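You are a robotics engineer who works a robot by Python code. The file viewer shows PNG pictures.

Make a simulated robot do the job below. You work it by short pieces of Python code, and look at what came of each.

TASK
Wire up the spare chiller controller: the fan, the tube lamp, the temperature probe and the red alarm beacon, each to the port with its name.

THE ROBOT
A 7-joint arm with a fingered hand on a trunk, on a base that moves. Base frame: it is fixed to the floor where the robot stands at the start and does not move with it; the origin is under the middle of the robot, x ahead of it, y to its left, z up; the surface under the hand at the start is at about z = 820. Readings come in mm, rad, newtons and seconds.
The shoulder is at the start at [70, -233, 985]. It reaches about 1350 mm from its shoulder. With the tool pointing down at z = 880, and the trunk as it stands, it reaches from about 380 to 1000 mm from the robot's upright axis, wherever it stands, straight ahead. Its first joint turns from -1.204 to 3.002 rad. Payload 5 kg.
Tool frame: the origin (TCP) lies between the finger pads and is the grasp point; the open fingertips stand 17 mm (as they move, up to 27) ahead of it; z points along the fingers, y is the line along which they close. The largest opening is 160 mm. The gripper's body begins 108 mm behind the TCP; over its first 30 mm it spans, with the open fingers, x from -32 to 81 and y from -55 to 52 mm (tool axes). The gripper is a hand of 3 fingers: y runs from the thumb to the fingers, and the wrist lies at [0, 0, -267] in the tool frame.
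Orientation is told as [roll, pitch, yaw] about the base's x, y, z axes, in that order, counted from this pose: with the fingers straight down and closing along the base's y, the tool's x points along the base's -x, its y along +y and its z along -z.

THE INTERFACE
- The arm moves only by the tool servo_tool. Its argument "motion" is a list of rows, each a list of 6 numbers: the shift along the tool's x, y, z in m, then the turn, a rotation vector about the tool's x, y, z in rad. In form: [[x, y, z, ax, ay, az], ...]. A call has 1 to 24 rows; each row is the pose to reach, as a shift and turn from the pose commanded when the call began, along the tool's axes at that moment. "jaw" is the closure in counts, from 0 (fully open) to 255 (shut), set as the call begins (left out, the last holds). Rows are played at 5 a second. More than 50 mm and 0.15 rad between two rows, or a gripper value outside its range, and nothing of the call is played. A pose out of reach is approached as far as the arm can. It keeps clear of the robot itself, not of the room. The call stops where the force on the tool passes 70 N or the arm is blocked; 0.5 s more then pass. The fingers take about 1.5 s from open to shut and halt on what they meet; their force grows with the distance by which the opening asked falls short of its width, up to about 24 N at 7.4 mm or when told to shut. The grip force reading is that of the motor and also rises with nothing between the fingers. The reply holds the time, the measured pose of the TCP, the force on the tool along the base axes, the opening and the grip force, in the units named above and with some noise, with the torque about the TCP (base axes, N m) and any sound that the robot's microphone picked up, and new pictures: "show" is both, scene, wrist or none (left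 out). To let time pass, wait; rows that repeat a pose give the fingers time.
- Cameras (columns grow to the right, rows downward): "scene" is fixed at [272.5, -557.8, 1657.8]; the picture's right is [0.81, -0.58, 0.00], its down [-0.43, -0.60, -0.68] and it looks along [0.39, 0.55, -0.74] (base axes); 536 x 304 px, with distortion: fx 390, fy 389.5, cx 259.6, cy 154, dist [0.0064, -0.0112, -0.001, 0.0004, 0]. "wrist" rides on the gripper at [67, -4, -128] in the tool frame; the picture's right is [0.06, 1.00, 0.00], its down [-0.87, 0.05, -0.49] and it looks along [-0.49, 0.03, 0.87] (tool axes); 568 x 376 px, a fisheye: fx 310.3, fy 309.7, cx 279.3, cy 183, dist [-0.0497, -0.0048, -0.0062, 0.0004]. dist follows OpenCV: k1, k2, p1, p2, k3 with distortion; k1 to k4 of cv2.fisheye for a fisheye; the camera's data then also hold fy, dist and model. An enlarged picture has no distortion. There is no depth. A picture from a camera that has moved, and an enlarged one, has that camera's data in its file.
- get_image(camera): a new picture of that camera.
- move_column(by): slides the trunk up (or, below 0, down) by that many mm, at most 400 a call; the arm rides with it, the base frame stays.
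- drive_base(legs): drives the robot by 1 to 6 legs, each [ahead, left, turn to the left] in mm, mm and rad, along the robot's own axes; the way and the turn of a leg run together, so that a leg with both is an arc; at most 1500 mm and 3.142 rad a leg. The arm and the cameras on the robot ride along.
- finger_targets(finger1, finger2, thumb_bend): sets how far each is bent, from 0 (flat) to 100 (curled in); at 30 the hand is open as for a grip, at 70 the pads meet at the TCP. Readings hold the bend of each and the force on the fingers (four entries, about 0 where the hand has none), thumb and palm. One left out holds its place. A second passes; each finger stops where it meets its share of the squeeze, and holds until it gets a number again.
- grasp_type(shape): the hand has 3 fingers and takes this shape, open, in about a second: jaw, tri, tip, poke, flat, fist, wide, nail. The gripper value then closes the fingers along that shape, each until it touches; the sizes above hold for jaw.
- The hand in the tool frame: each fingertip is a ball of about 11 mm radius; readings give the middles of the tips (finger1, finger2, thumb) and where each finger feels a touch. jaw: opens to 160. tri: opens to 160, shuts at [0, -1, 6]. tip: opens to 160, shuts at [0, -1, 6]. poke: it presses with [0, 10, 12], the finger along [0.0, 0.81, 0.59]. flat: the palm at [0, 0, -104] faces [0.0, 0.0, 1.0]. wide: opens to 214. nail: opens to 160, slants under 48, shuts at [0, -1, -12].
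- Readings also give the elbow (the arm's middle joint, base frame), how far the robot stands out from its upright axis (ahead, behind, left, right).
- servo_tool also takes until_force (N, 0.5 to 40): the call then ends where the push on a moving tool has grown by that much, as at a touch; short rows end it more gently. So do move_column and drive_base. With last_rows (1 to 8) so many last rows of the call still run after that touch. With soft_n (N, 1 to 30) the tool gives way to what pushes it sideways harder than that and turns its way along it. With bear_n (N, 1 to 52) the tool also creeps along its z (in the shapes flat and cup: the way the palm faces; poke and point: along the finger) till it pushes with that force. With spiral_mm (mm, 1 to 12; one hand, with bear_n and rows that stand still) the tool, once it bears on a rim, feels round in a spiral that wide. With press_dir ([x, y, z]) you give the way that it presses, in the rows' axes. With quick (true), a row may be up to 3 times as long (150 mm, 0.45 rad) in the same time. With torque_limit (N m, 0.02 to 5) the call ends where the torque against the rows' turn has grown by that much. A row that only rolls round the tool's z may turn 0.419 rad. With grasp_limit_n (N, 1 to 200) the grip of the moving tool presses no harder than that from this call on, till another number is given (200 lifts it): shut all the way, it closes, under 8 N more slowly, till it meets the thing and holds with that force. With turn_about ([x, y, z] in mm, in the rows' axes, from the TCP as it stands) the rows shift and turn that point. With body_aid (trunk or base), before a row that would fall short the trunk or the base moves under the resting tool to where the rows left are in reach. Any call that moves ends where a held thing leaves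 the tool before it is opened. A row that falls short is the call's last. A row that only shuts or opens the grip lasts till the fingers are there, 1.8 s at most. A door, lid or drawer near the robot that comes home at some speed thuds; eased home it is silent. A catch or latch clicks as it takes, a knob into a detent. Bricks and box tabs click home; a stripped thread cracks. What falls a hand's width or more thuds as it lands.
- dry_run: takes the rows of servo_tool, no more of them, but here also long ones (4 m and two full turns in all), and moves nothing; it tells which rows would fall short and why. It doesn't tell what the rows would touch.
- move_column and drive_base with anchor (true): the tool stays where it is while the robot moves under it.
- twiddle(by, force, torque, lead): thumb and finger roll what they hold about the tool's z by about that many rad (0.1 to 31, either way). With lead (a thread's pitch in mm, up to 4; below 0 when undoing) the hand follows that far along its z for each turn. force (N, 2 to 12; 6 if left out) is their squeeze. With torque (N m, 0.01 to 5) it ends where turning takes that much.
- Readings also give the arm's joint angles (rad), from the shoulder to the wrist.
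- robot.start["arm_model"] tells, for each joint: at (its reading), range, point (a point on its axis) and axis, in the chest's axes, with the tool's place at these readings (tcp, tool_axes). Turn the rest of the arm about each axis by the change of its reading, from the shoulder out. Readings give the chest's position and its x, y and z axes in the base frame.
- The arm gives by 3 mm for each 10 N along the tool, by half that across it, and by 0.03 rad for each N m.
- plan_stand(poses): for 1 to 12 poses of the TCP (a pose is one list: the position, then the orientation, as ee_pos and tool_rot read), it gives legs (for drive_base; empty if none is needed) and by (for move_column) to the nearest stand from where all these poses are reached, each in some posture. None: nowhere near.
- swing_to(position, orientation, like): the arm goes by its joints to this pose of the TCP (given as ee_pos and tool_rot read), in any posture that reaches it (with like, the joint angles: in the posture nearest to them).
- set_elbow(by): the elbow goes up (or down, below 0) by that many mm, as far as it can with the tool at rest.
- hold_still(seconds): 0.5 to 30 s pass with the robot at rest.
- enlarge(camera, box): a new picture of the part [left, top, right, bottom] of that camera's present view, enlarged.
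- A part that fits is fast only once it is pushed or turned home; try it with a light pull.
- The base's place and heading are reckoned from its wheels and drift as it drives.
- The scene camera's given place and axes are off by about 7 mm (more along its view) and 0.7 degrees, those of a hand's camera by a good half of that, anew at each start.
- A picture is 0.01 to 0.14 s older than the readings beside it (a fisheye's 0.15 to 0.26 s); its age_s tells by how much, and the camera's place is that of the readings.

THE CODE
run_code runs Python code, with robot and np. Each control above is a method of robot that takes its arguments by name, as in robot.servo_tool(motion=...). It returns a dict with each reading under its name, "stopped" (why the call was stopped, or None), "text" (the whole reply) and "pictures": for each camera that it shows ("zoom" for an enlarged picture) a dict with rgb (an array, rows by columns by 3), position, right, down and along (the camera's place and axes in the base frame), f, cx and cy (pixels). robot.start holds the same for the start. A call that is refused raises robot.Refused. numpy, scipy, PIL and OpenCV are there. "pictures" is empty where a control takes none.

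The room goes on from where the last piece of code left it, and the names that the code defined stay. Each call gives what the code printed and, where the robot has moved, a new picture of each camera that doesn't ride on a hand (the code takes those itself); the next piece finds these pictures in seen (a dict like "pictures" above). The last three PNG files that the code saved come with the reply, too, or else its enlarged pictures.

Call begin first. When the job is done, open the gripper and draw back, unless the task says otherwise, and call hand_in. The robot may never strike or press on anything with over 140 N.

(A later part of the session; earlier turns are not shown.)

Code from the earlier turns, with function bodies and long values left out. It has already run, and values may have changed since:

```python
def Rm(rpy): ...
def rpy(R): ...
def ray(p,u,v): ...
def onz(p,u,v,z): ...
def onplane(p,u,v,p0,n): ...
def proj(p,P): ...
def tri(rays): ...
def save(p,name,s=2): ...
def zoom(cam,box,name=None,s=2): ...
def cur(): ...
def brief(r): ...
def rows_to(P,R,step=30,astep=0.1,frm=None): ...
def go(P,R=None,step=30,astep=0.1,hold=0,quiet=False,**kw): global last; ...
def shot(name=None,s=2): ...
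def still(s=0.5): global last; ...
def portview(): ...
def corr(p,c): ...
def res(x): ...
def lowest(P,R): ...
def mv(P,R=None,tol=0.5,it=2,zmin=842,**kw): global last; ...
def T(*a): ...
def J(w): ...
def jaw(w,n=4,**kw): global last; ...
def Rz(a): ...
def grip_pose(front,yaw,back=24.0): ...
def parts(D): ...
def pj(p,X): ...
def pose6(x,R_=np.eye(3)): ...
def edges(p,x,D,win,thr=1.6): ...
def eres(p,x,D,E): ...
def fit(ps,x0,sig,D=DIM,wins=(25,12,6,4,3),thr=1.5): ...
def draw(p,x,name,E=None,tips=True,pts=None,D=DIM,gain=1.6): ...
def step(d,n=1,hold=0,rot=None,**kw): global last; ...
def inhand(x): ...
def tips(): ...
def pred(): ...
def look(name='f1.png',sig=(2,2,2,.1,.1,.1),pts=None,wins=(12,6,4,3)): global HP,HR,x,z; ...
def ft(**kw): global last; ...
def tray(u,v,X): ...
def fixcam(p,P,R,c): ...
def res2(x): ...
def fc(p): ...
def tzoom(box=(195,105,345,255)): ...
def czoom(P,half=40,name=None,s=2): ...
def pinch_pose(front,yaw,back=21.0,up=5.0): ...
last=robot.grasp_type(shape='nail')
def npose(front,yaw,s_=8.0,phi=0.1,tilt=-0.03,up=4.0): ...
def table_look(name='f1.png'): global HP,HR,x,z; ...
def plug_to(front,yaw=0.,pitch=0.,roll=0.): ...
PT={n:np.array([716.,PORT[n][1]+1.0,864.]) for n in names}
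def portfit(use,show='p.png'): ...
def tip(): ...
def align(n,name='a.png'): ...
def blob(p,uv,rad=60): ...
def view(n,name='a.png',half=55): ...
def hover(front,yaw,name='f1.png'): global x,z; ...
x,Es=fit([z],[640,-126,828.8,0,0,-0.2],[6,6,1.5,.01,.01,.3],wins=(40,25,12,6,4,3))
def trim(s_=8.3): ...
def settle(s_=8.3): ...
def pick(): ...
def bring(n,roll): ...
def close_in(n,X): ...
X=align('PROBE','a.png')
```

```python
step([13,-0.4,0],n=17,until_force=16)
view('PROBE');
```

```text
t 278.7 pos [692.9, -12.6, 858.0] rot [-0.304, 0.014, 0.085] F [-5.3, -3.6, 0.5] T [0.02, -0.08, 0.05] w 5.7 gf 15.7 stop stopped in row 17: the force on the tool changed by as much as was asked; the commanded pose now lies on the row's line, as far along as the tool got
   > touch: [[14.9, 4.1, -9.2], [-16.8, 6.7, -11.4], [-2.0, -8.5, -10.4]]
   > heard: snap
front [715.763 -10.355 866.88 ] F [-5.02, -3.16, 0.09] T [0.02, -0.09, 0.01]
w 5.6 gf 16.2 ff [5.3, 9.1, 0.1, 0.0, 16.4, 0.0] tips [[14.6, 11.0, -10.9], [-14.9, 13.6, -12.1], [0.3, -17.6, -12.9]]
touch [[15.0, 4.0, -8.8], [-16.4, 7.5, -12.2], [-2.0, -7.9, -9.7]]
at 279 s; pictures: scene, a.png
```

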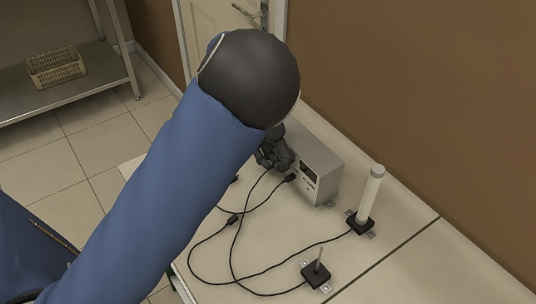

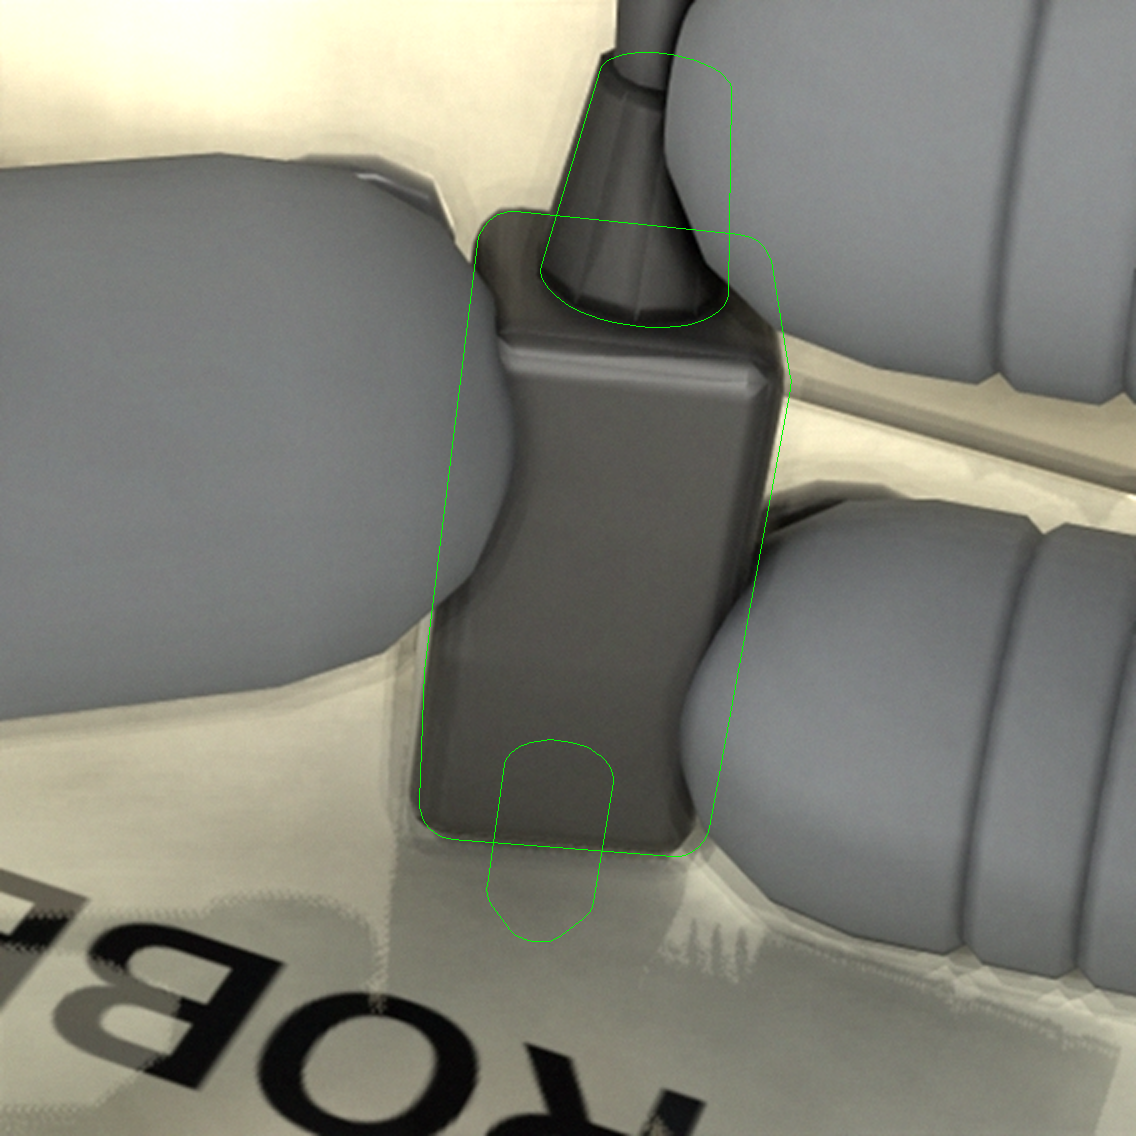

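```python
def release(n):
    jaw(23,5); brief(last)
    step([-7,0,0],n=3,hold=1)
    zz=czoom(PT[n]+[-12,0,0],55); draw(zz,None,'a2.png',tips=False,gain=2.)
    up=-cur()[1][:,2]
    step(up*45+[-8,0,0],n=9,hold=1,until_force=4)
release('PROBE')
mv([520,-60,960],Rm([0,0,0]),step=20,it=0); jaw(150,6); still(); w=fc(shot('w.png'))
z=czoom([520,-70,830],70,'z1.png')
```

```text
w 24.2 gf 0.1 tips [[15.2, 22.5, -11.6], [-14.6, 23.6, -11.1], [0.2, -23.0, -12.9]] ff [0.0, 0.8, 0.0, 0.0, 0.0, 0.1] touch [None, [-27.1, 36.1, -107.9], None] F [-0.4, 1.1, 0.0]
t 282.0 pos [692.9, -12.6, 858.0] rot [-0.304, 0.014, 0.085] F [-0.4, 1.1, 0.0] T [0.0, -0.07, 0.01] w 24.2 gf 0.1 stop None
t 283.0 pos [686.7, -11.4, 856.9] rot [-0.304, 0.016, 0.085] F [-0.6, -0.4, 0.2] T [0.0, 0.02, 0.02] w 24.1 gf 0.1 stop None
t 285.3 pos [677.3, 2.0, 900.3] rot [-0.304, 0.016, 0.085] F [-0.7, 0.1, -0.5] T [0.0, -0.01, 0.01] w 24.1 gf 0.1 stop None
t 287.7 pos [520.8, -58.5, 960.7] rot [0.002, 0.0, -0.004] F [0.7, -0.7, 0.7] T [0.04, 0.03, 0.02] w 24.1 gf 0.0 stop None
w 150.8 gf 0.2 tips [[15.1, 85.5, 5.6], [-15.2, 85.4, 5.6], [0.0, -86.6, 5.1]] ff [0.1, 0.0, 0.1, 0.1, 0.0, 0.0] touch None F [-0.5, 0.3, -0.3]
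at 291 s; pictures: scene, a2.png, w.png, z1.png
```

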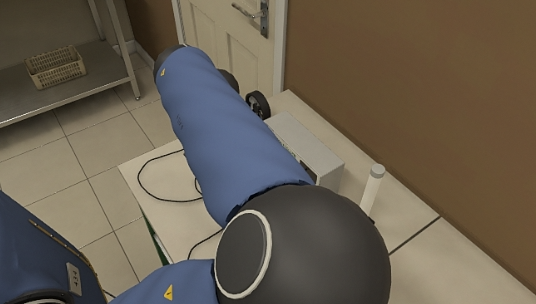

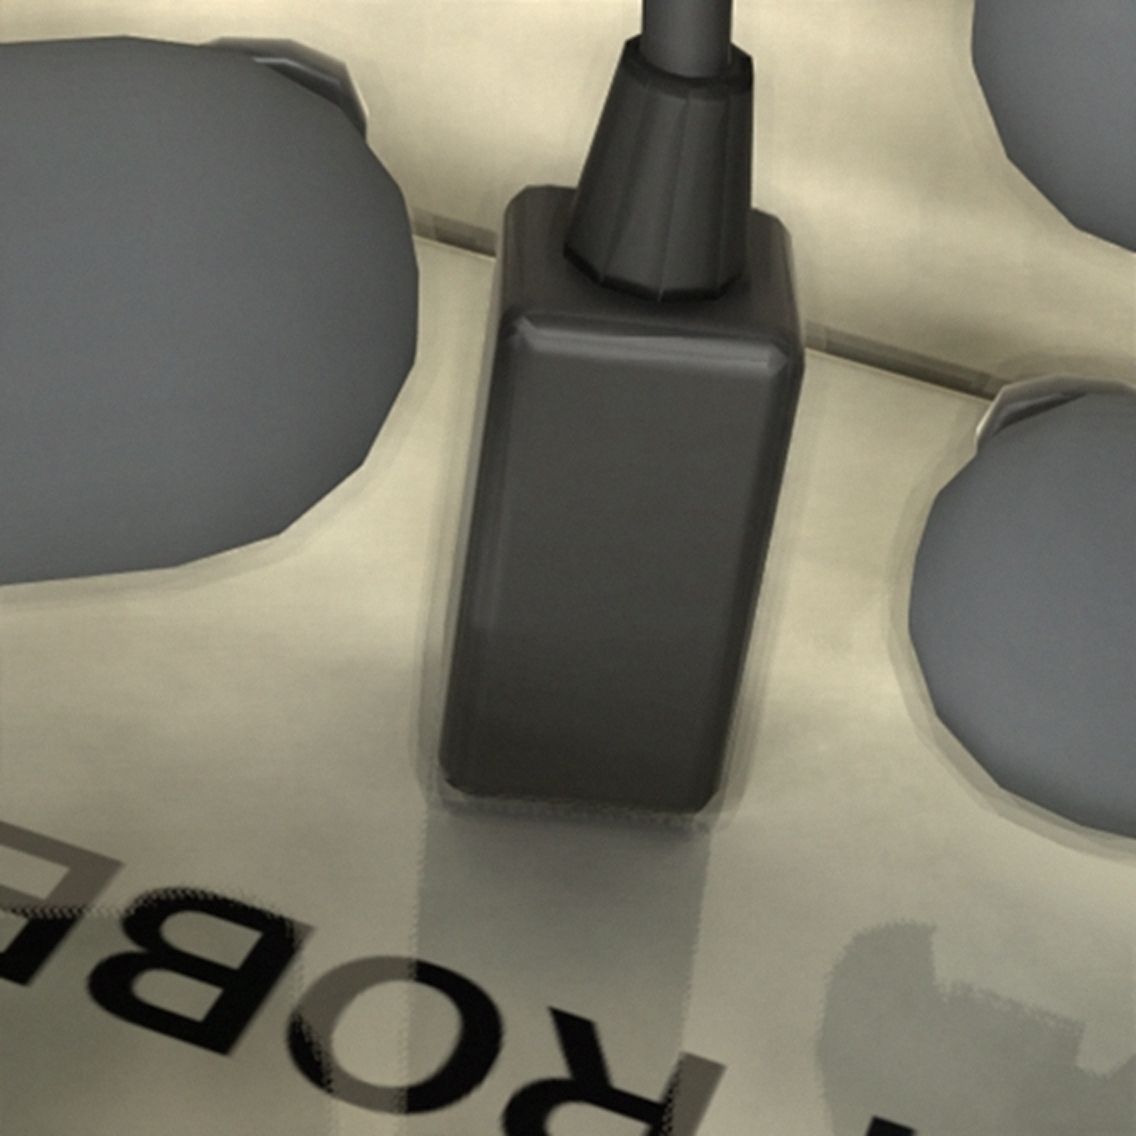

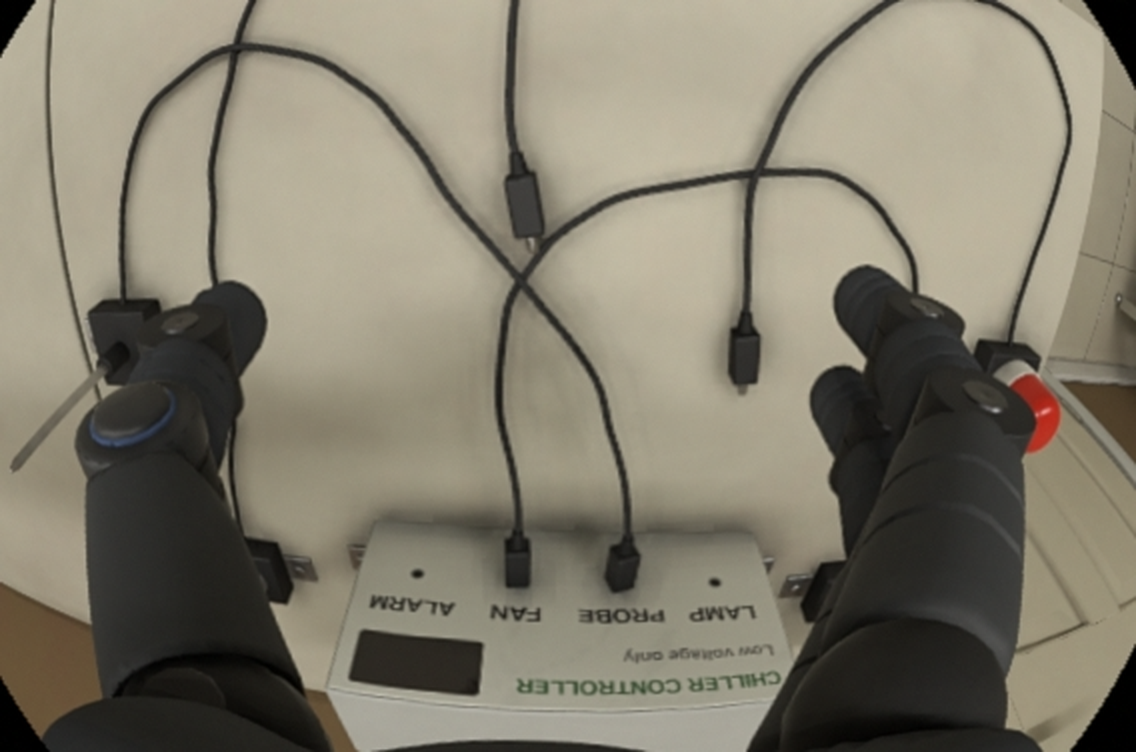

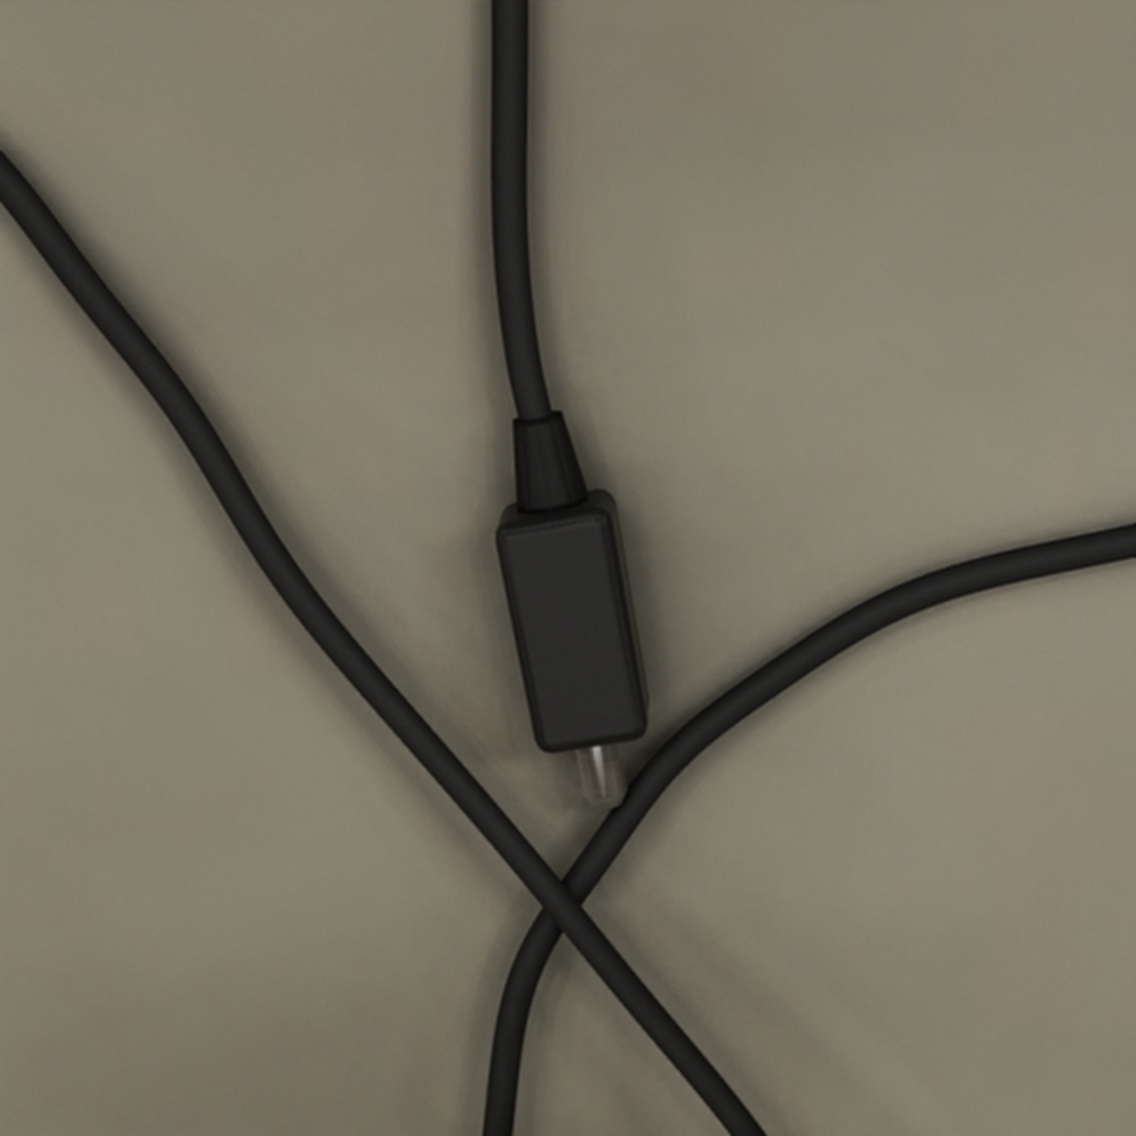

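```python
jaw(24,8,grasp_limit_n=200)
c0=onz(w,524/2,205/2,834); print(c0)
hover(c0+[14,3,0],0.22)
Pg,Rg=npose([x[0],x[1],828.5],x[5],s_=8.5,tilt=-0.04)
mv(Pg+[0,0,15],Rg,zmin=830,step=6,it=1); table_look('f2.png'); d=trim(9.5)
```

```text
w 24.1 gf 0.1 tips [[14.8, 22.6, -11.9], [-14.6, 22.4, -12.5], [0.6, -23.6, -13.1]] ff [0.0, 0.1, 0.1, 0.1, 0.0, 0.1] touch None F [0.2, -0.4, -0.3]
[518.397 -71.672 834.   ]
t 296.1 pos [512.2, -73.0, 960.6] rot [-0.002, -0.026, 0.317] F [0.1, -0.2, 0.3] T [-0.04, -0.03, 0.0] w 24.1 gf 0.0 stop None
t 297.9 pos [511.4, -74.8, 858.6] rot [-0.008, -0.031, 0.327] F [-0.3, 0.8, 0.3] T [-0.03, 0.01, 0.0] w 24.1 gf 0.1 stop None
fit [532.629 -67.605 828.586  -0.003  -0.004   0.218] sd [0.323 0.146 0.603 0.01  0.014 0.004] n [83] rms px 0.66
t 300.4 pos [512.4, -72.5, 835.3] rot [-0.002, -0.047, 0.317] F [0.0, -0.4, -0.4] T [-0.03, 0.02, -0.01] w 24.1 gf 0.2 stop None
fit [533.144 -67.516 829.15    0.007  -0.006   0.22 ] sd [0.527 0.156 0.814 0.012 0.011 0.004] n [60] rms px 0.54
front in tool [-20.977  -1.66    7.086] axis in tool [-0.995 -0.094  0.038] up [-0.037 -0.011 -0.999]
tips in plug frame [[-38.6, 20.9, 17.4], [-9.4, 23.5, 19.1], [-20.2, -23.7, 19.6]]
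shut finger at [-8.146 15.158 18.684] trim [-1.427  0.177 -0.005]
at 301 s; pictures: scene, f1.png, f2.png
```

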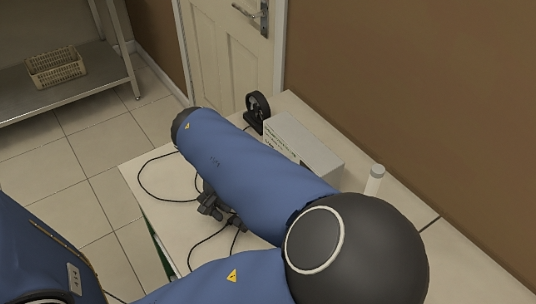

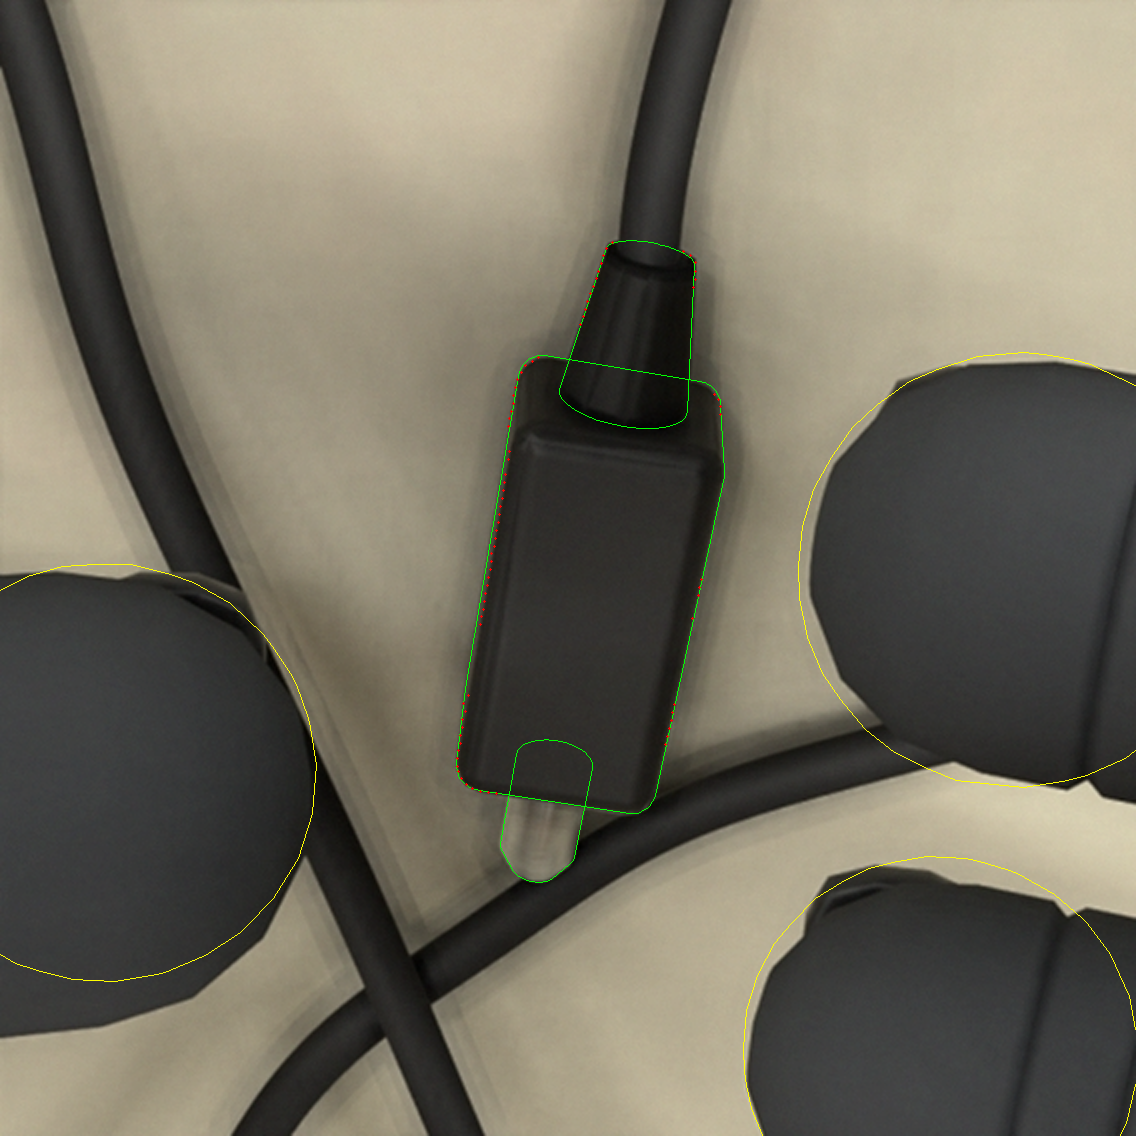

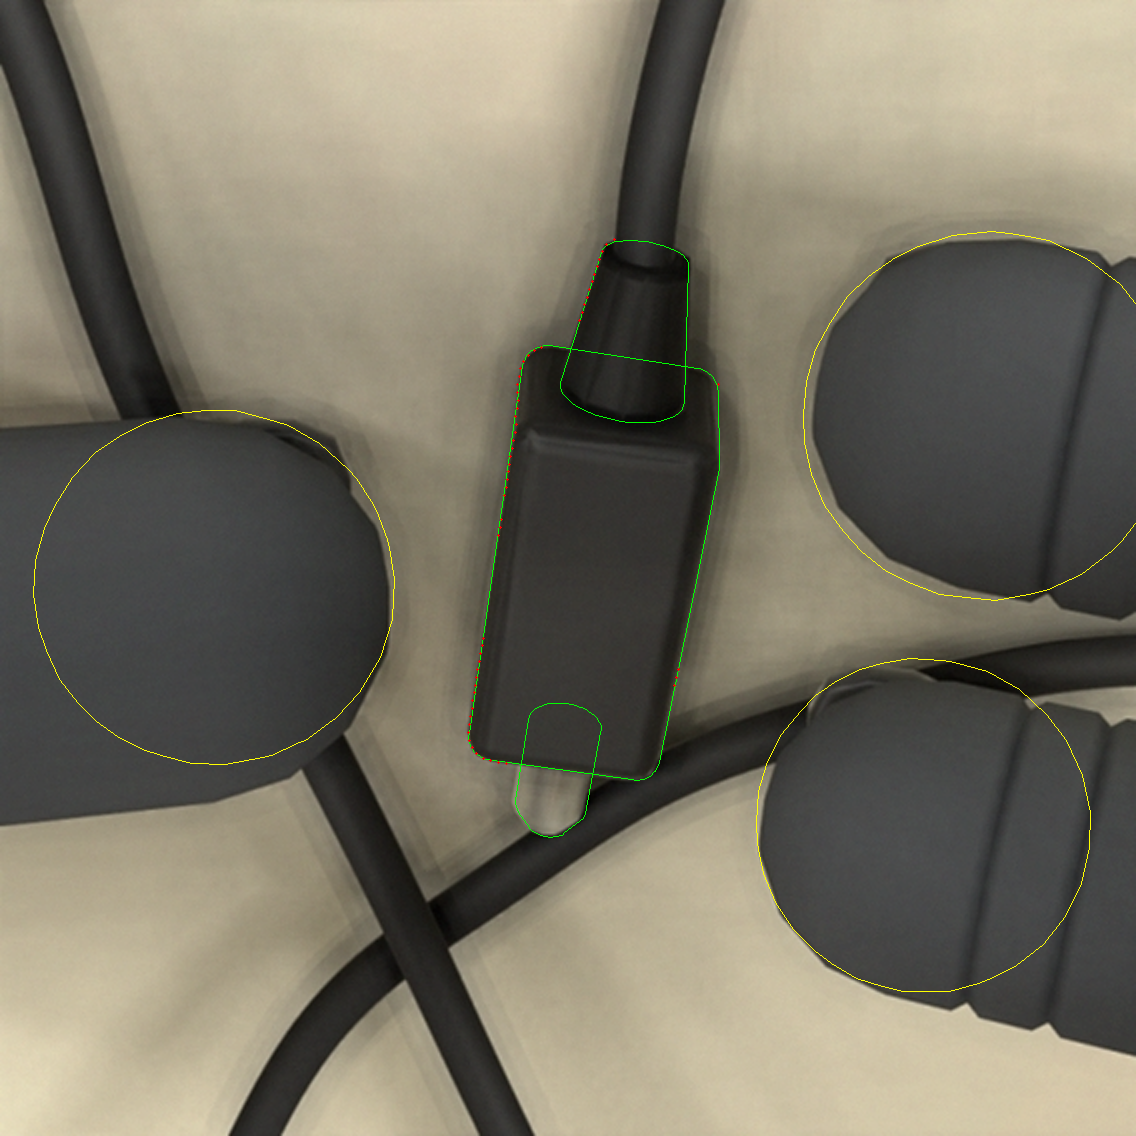

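```python
step(d,hold=1)
step([0,0,-20],n=20,until_force=2.5)
table_look('f1.png'); d=trim(9.5); tips(); shot('w.png');
```

```text
t 301.5 pos [510.9, -72.3, 834.8] rot [-0.002, -0.049, 0.315] F [0.2, -0.2, 0.0] T [-0.01, 0.0, 0.01] w 24.1 gf 0.0 stop None
t 305.2 pos [511.0, -72.8, 820.8] rot [-0.004, -0.049, 0.315] F [0.1, -0.6, 1.3] T [0.0, 0.01, 0.02] w 24.4 gf 0.0 stop stopped in row 16: the force on the tool changed by as much as was asked; the commanded pose now lies on the row's line, as far along as the tool got
fit [525.784 -68.759 837.679   0.008  -0.007   0.214] sd [1.049 0.256 1.284 0.009 0.01  0.006] n [40] rms px 0.85
front in tool [-16.117  -0.803 -16.106] axis in tool [-0.994 -0.101  0.042] up [-0.041 -0.011 -0.999]
tips in plug frame [[-32.9, 20.1, -5.8], [-3.7, 22.9, -3.9], [-14.2, -24.4, -3.4]]
shut finger at [-2.43  14.584 -4.317] trim [-7.142 -0.426 -0.039]
w 24.4 gf 0.1 ff [0.0, 0.1, 0.0, 0.1, 0.0, 0.0] tips [[14.8, 22.6, -11.9], [-14.6, 22.4, -12.5], [0.6, -23.6, -13.1]]
at 306 s; pictures: scene, f1.png, w.png
```

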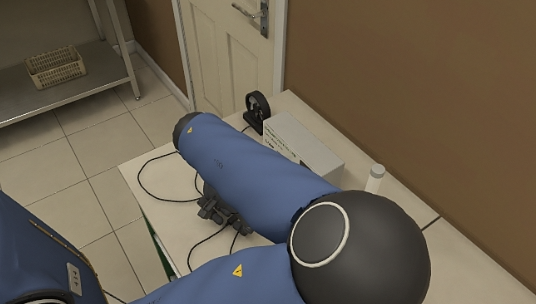

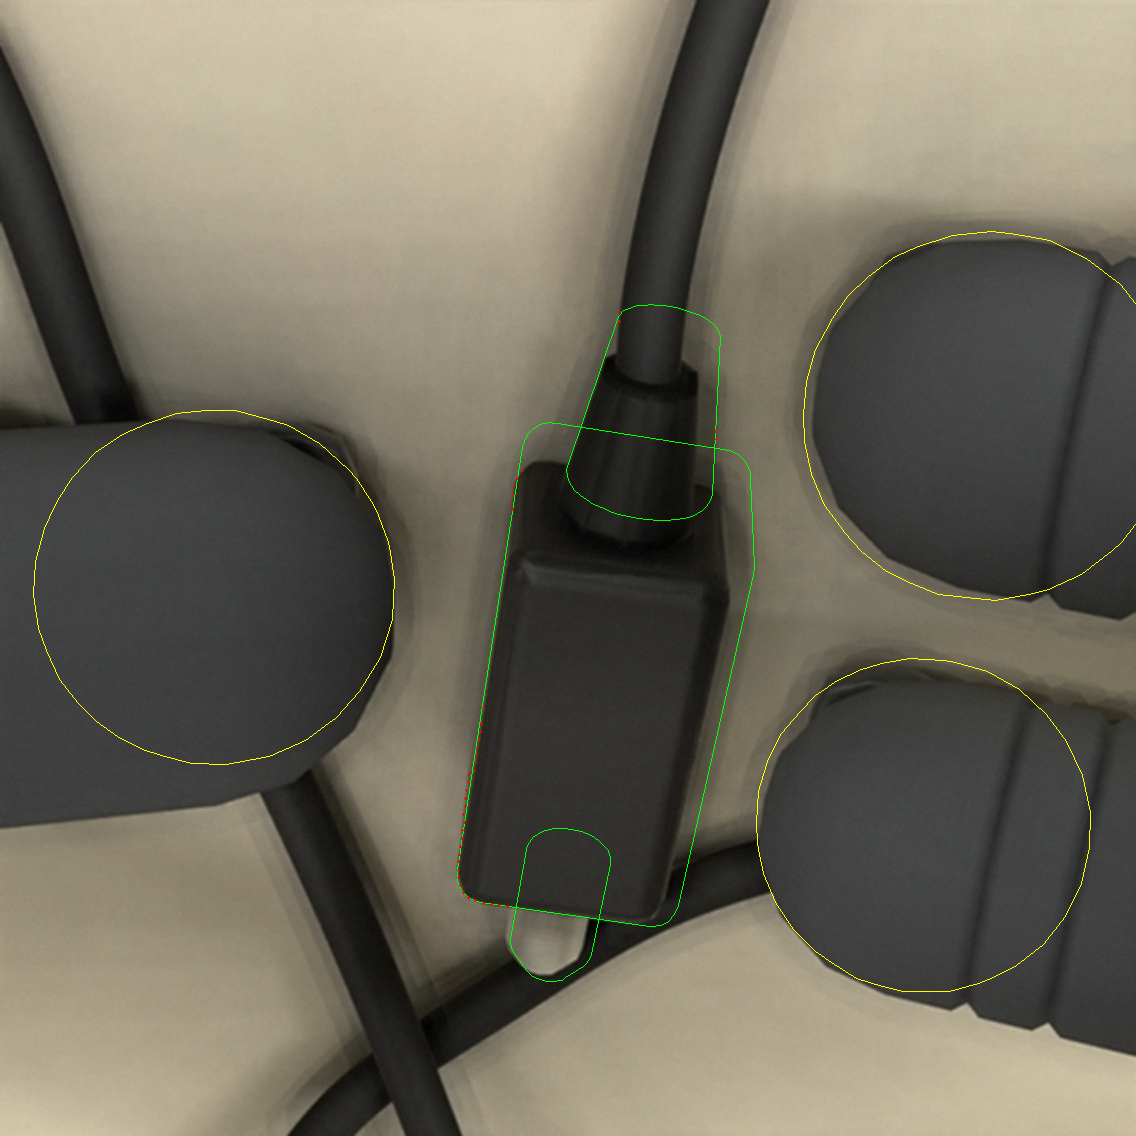

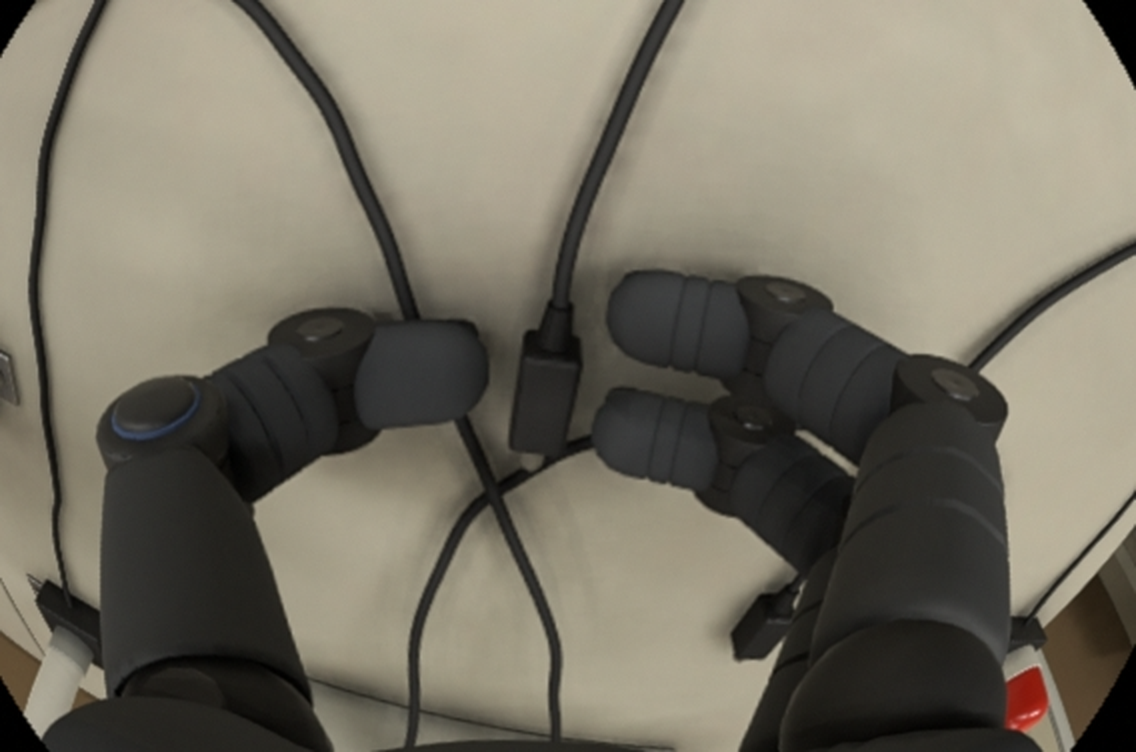

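```python
x=np.array([533.0,-67.5,828.8,0,0,0.22]); 
z=tzoom(); x,Es=fit([z],x,[1.5,1.5,.5,.01,.01,.03],wins=(10,6,4,3)); HP,HR=inhand(x)
step([0,0,-4],n=6,until_force=3)
jaw(0,8,grasp_limit_n=5); brief(last)
z=tzoom(); draw(z,None,'a.png',tips=False)
step([0,0,12],n=3,hold=1)
jaw(0,6,grasp_limit_n=16)
step([0,0,45],n=5,hold=1)
HP=np.array([-22.5,-2.6,-8.5])
look('f1.png',sig=(2,2,2,.1,.05,.1),wins=(20,12,6,4,3)); shot('w.png');
```

```text
fit [532.909 -66.991 828.916   0.008  -0.001   0.217] sd [0.397 0.131 0.494 0.015 0.01  0.007] n [49] rms px 0.89
front in tool [-23.001  -1.292  -6.993] axis in tool [-0.994 -0.097  0.048] up [-0.047 -0.012 -0.999]
tips in plug frame [[-40.1, 20.1, 2.8], [-10.9, 22.8, 4.8], [-21.6, -24.5, 5.3]]
t 306.9 pos [510.7, -72.6, 821.0] rot [-0.004, -0.049, 0.315] F [0.2, 0.5, 1.3] T [0.01, -0.03, 0.02] w 24.4 gf 0.0 stop stopped in row 4: the force on the tool changed by as much as was asked; the commanded pose now lies on the row's line, as far along as the tool got
w 7.4 gf 5.0 tips [[15.1, 12.9, -12.3], [-15.4, 13.0, -12.1], [-0.4, -17.3, -12.9]] ff [2.0, 3.1, 0.1, 0.0, 4.5, 0.0] touch [[13.4, 5.2, -8.8], [-14.3, 5.2, -12.4], [-2.6, -6.7, -13.0]] F [-1.4, 0.3, 1.5]
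t 309.3 pos [511.0, -72.9, 821.0] rot [-0.001, -0.046, 0.315] F [-1.4, 0.3, 1.5] T [-0.01, -0.01, 0.0] w 7.4 gf 5.0 stop None
t 310.3 pos [510.5, -74.1, 833.1] rot [-0.002, -0.047, 0.317] F [-0.1, -0.1, -0.2] T [-0.01, -0.01, 0.05] w 7.5 gf 5.2 stop None
   > touch: [[12.9, 4.9, -7.8], [-14.5, 4.9, -11.8], [-1.5, -8.7, -11.8]]
w 6.4 gf 15.6 tips [[14.7, 12.1, -13.4], [-14.3, 12.7, -10.8], [0.5, -16.0, -12.8]] ff [5.7, 7.9, 0.0, 0.0, 12.9, 0.1] touch [[12.1, 5.1, -7.2], [-13.8, 5.6, -12.1], [-3.3, -8.0, -8.8]] F [1.1, -0.1, -0.2]
t 313.0 pos [510.9, -71.9, 877.0] rot [-0.001, -0.048, 0.317] F [-0.7, 0.7, -0.7] T [-0.01, 0.0, 0.04] w 6.4 gf 16.4 stop None
   > touch: [[12.9, 3.9, -7.5], [-13.9, 5.1, -12.5], [-2.8, -8.0, -8.3]]
fit [533.862 -68.931 885.502  -0.033  -0.046   0.156] sd [0.531 0.135 0.495 0.015 0.034 0.005] n [67] rms px 0.53
front in tool [-23.161  -4.249  -7.495] axis in tool [-0.987 -0.16   0.002] up [-0.008  0.039 -0.999]
tips in plug frame [[-40.0, 9.8, 6.2], [-11.5, 15.2, 3.9], [-21.5, -15.6, 4.6]]
w 6.4 gf 16.6 ff [5.6, 7.9, 0.0, 0.0, 13.1, 0.0] tips [[14.7, 12.1, -13.4], [-14.3, 12.7, -10.8], [0.5, -16.0, -12.8]]
at 314 s; pictures: scene, a.png, f1.png, w.png
```

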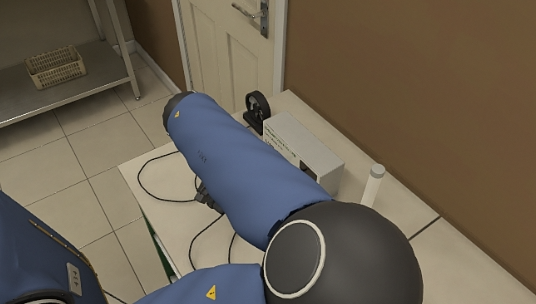

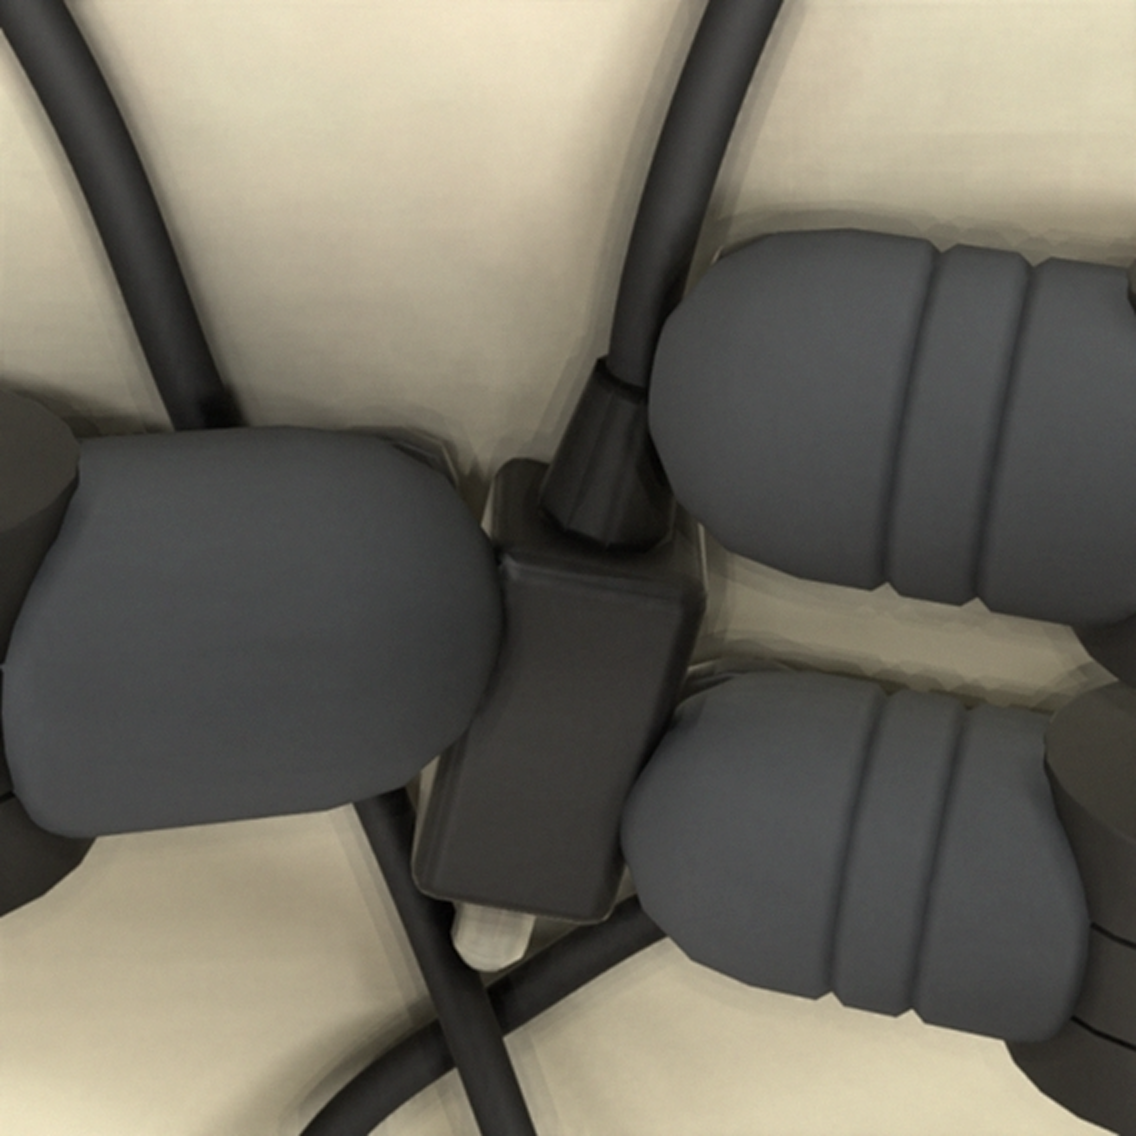

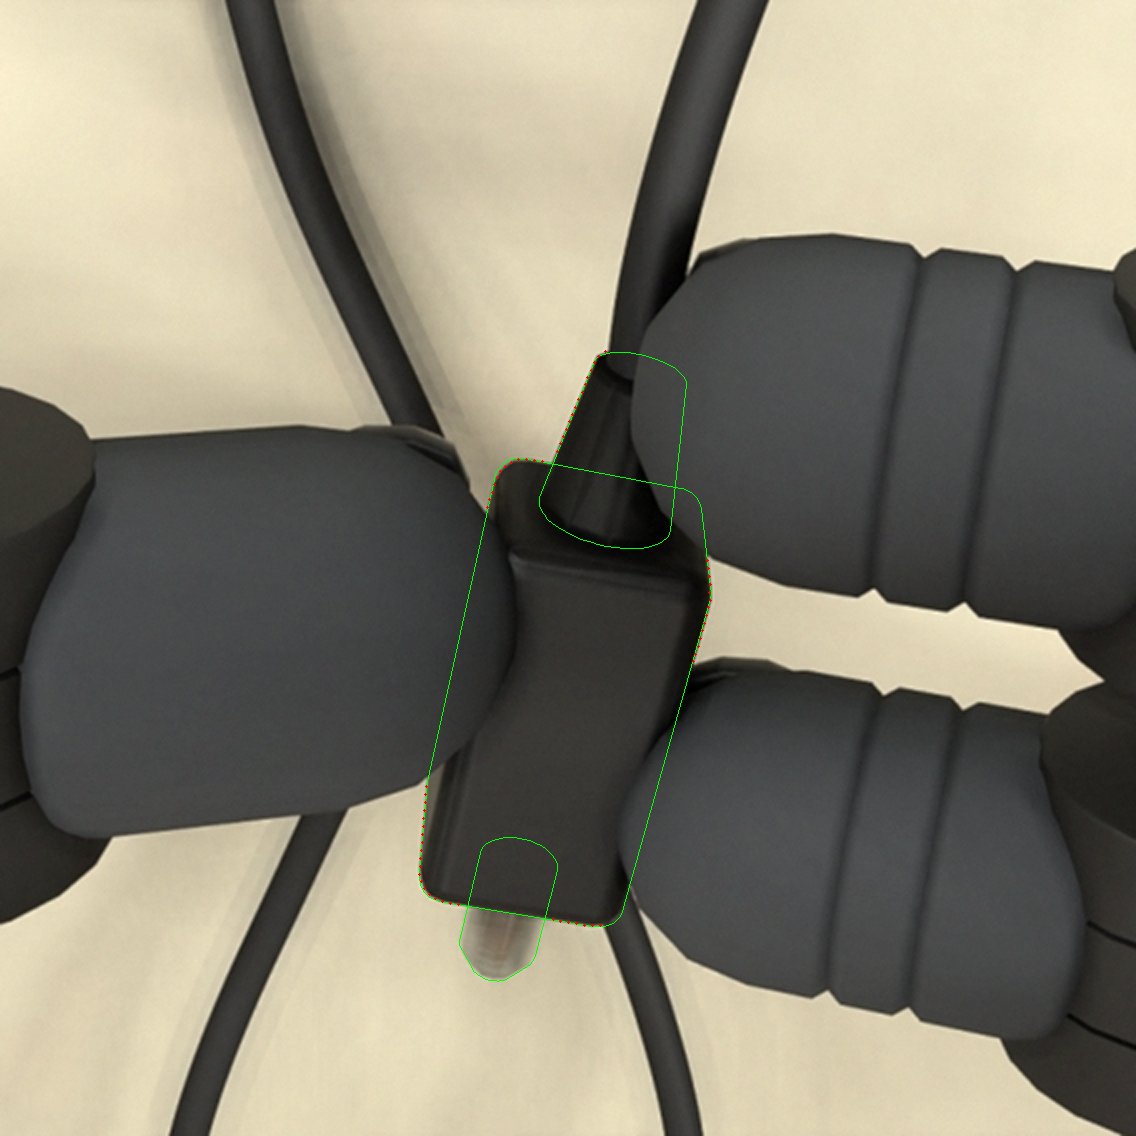

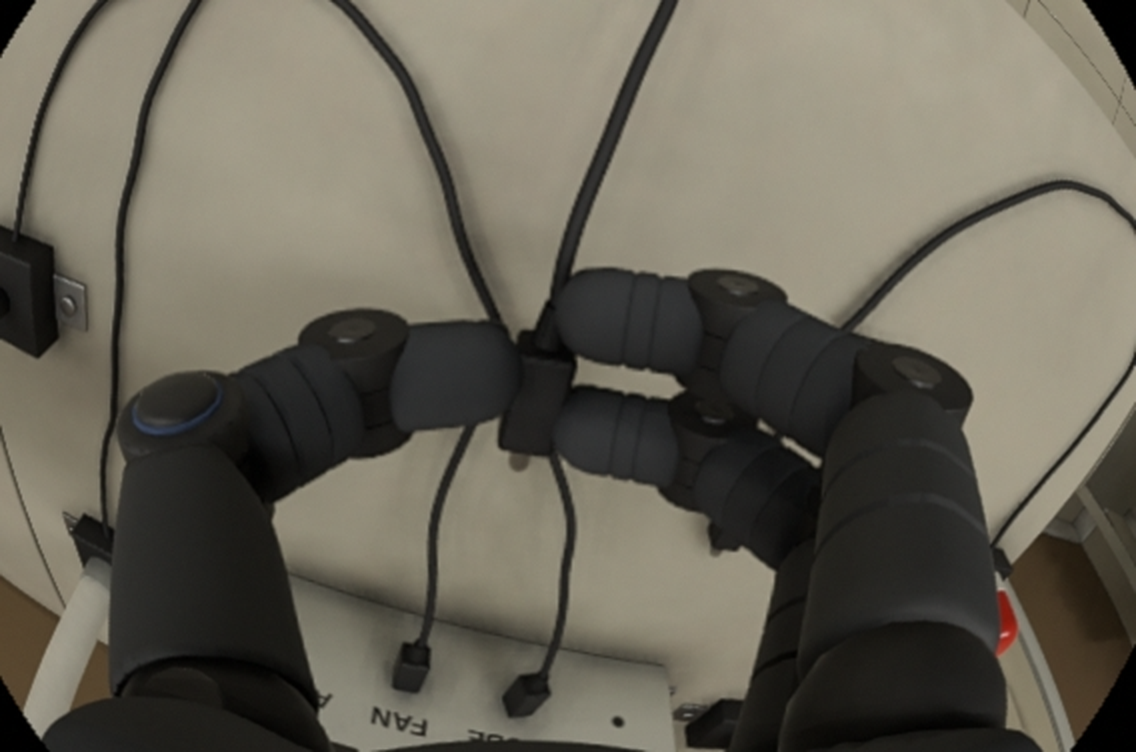

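```python
P,R=plug_to([484,-55,850],yaw=0.3); mv(P,R,step=8,zmin=835,it=0)
step([0,0,-28],n=22,until_force=2.5)
jaw(26,5); brief(last)
step([0,0,60],n=6,hold=1)
mv([500,-30,960],Rm([0,0,0]),step=20,it=0); jaw(150,6); still(); w=fc(shot('w.png'))
```

```text
t 315.6 pos [461.6, -62.9, 843.6] rot [-0.001, 0.001, 0.459] F [-0.4, 0.1, -0.5] T [0.02, 0.03, 0.01] w 6.4 gf 16.3 stop None
t 320.0 pos [463.1, -62.2, 820.4] rot [-0.001, 0.001, 0.457] F [-0.2, 0.7, 1.5] T [0.01, -0.01, 0.04] w 6.4 gf 16.0 stop stopped in row 19: the force on the tool changed by as much as was asked; the commanded pose now lies on the row's line, as far along as the tool got
   > touch: [[12.3, 4.9, -5.8], [-12.8, 5.5, -11.3], [-3.5, -8.0, -9.8]]
w 25.5 gf 0.1 tips [[15.0, 22.9, -11.9], [-15.4, 24.0, -11.9], [0.2, -25.5, -13.0]] ff [0.0, 0.1, 0.0, 0.0, 0.0, 0.1] touch None F [-0.5, 0.4, -0.3]
t 321.7 pos [463.1, -62.3, 820.2] rot [-0.001, 0.001, 0.457] F [-0.5, 0.4, -0.3] T [-0.03, 0.02, 0.01] w 25.5 gf 0.1 stop None
t 323.3 pos [461.7, -61.4, 881.4] rot [0.001, 0.001, 0.459] F [0.1, 0.1, -0.4] T [-0.05, 0.05, 0.0] w 25.5 gf 0.1 stop None
t 325.0 pos [498.6, -28.8, 961.1] rot [0.002, 0.002, 0.003] F [-0.5, 0.6, 0.9] T [0.02, 0.01, -0.04] w 25.5 gf 0.1 stop None
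w 150.1 gf 0.1 tips [[14.3, 86.4, 6.0], [-14.5, 84.9, 7.3], [0.1, -86.6, 5.4]] ff [0.1, 0.2, 0.0, 0.0, 0.1, 0.0] touch None F [0.8, -0.8, -0.3]
at 328 s; pictures: scene, w.png
```

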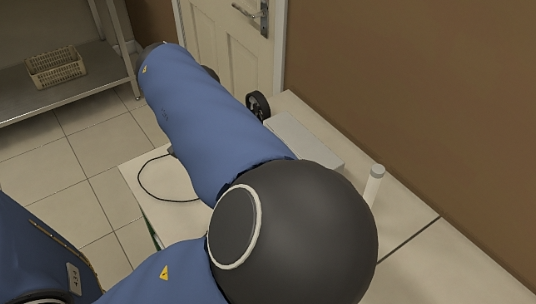

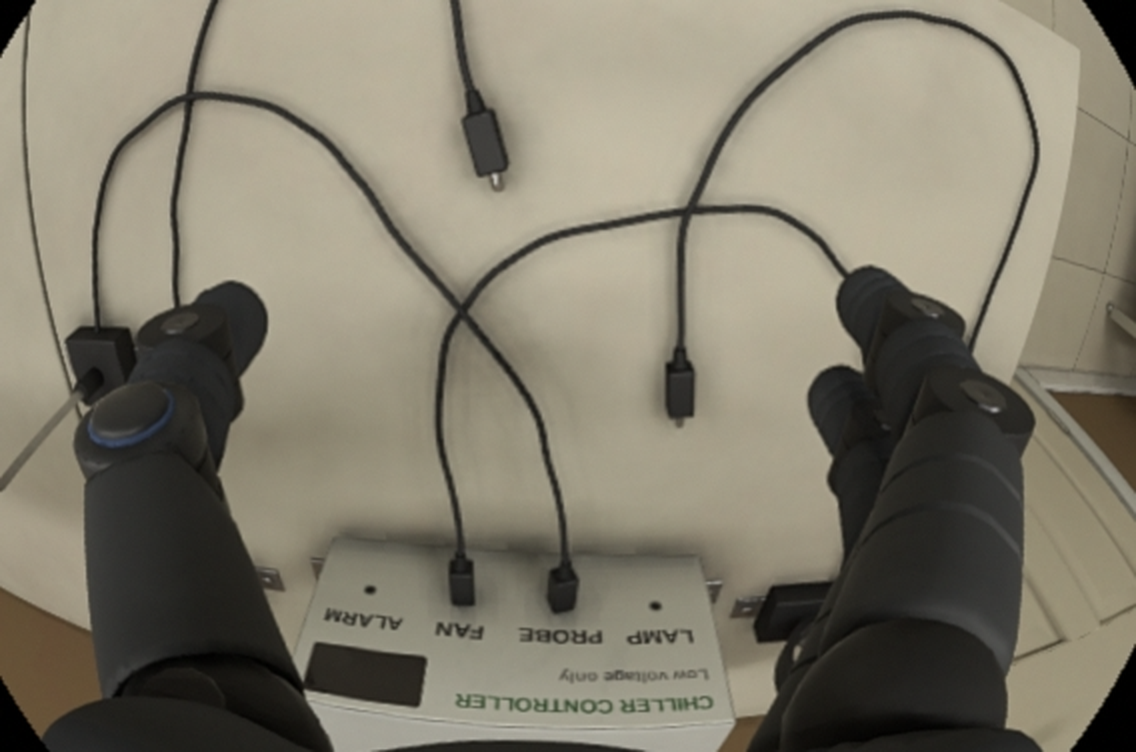

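```python
c0=onz(w,485/2,143/2,834); a0=onz(w,680/2,390/2,834); print(c0,a0)
jaw(28,8,grasp_limit_n=200)
hover(a0+[14,0,0],0.0,'f2.png')
def table_look(name='f1.png'):
    global x,z,HP,HR
    x0_=np.r_[x[:2],828.7,0,0,x[5]]
    still(); z=tzoom(); x,Es=fit([z],x0_,[2.5,2.5,.7,.01,.01,.05],wins=(16,10,6,4,3)); HP,HR=inhand(x); draw(z,x,name,Es[0])
d=settle(9.3)
```

```text
[469.702 -59.709 834.   ] [584.346  39.811 834.   ]
w 29.9 gf 0.1 tips [[15.2, 24.8, -11.4], [-15.2, 25.0, -10.5], [-0.3, -26.2, -13.7]] ff [0.0, 0.0, 0.1, 0.1, 0.0, 0.1] touch None F [0.0, 0.1, 0.3]
t 333.9 pos [580.7, 38.6, 959.8] rot [-0.008, -0.034, 0.099] F [0.4, 0.1, 0.4] T [-0.05, 0.01, -0.03] w 29.9 gf 0.1 stop None
t 335.8 pos [576.3, 39.5, 861.4] rot [-0.001, -0.029, 0.101] F [0.1, 0.2, -0.4] T [-0.03, -0.02, 0.0] w 29.9 gf 0.1 stop None
fit [602.891  42.325 828.744  -0.001  -0.003   0.161] sd [0.333 0.088 0.537 0.009 0.012 0.003] n [100] rms px 0.44
t 338.9 pos [582.0, 39.2, 825.2] rot [-0.009, -0.038, 0.257] F [0.6, -0.2, 0.2] T [0.0, -0.03, 0.0] w 29.9 gf 0.1 stop None
fit [602.475  43.094 828.988  -0.005  -0.007   0.158] sd [0.394 0.134 0.493 0.011 0.019 0.004] n [96] rms px 0.46
front in tool [-20.892  -1.561  -2.883] axis in tool [-0.995 -0.099  0.032] up [-0.032 -0.003 -0.999]
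tips in plug frame [[-38.8, 22.7, 7.3], [-8.5, 25.9, 7.4], [-18.4, -26.6, 10.2]]
shut finger at [-7.689 14.9    8.879] trim [-1.712  0.506 -0.015]
t 339.9 pos [579.9, 40.8, 823.8] rot [-0.009, -0.038, 0.257] F [1.2, -0.7, 0.2] T [0.04, 0.02, 0.0] w 29.9 gf 0.0 stop None
fit [601.63   43.448 828.034  -0.002  -0.001   0.157] sd [0.569 0.168 0.72  0.01  0.01  0.007] n [61] rms px 0.5
front in tool [-21.793  -2.775  -3.484] axis in tool [-0.994 -0.099  0.038] up [-0.037 -0.007 -0.999]
tips in plug frame [[-39.8, 23.8, 6.4], [-9.6, 27.0, 6.6], [-19.4, -25.4, 9.6]]
shut finger at [-8.743 16.04   8.144] trim [-0.493 -0.45   0.   ]
t 342.9 pos [580.2, 39.0, 819.2] rot [-0.006, -0.038, 0.259] F [-0.3, 0.1, 1.0] T [0.0, 0.03, 0.0] w 30.0 gf 0.2 stop stopped in row 10: the force on the tool changed by as much as was asked; the commanded pose now lies on the row's line, as far along as the tool got
   > touch: [[21.0, 18.0, -0.5], -, -]
fit [601.705  42.252 828.58    0.001  -0.      0.159] sd [0.513 0.121 0.605 0.008 0.01  0.016] n [50] rms px 0.42
front in tool [-21.949  -2.424  -8.457] axis in tool [-0.994 -0.099  0.038] up [-0.037 -0.008 -0.999]
tips in plug frame [[-39.4, 23.7, 1.2], [-9.5, 26.6, 1.6], [-19.4, -25.8, 4.6]]
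shut finger at [-8.674 15.664  3.157] trim [-0.619 -0.092  0.   ]
at 343 s; pictures: scene, f2.png, f1.png
```

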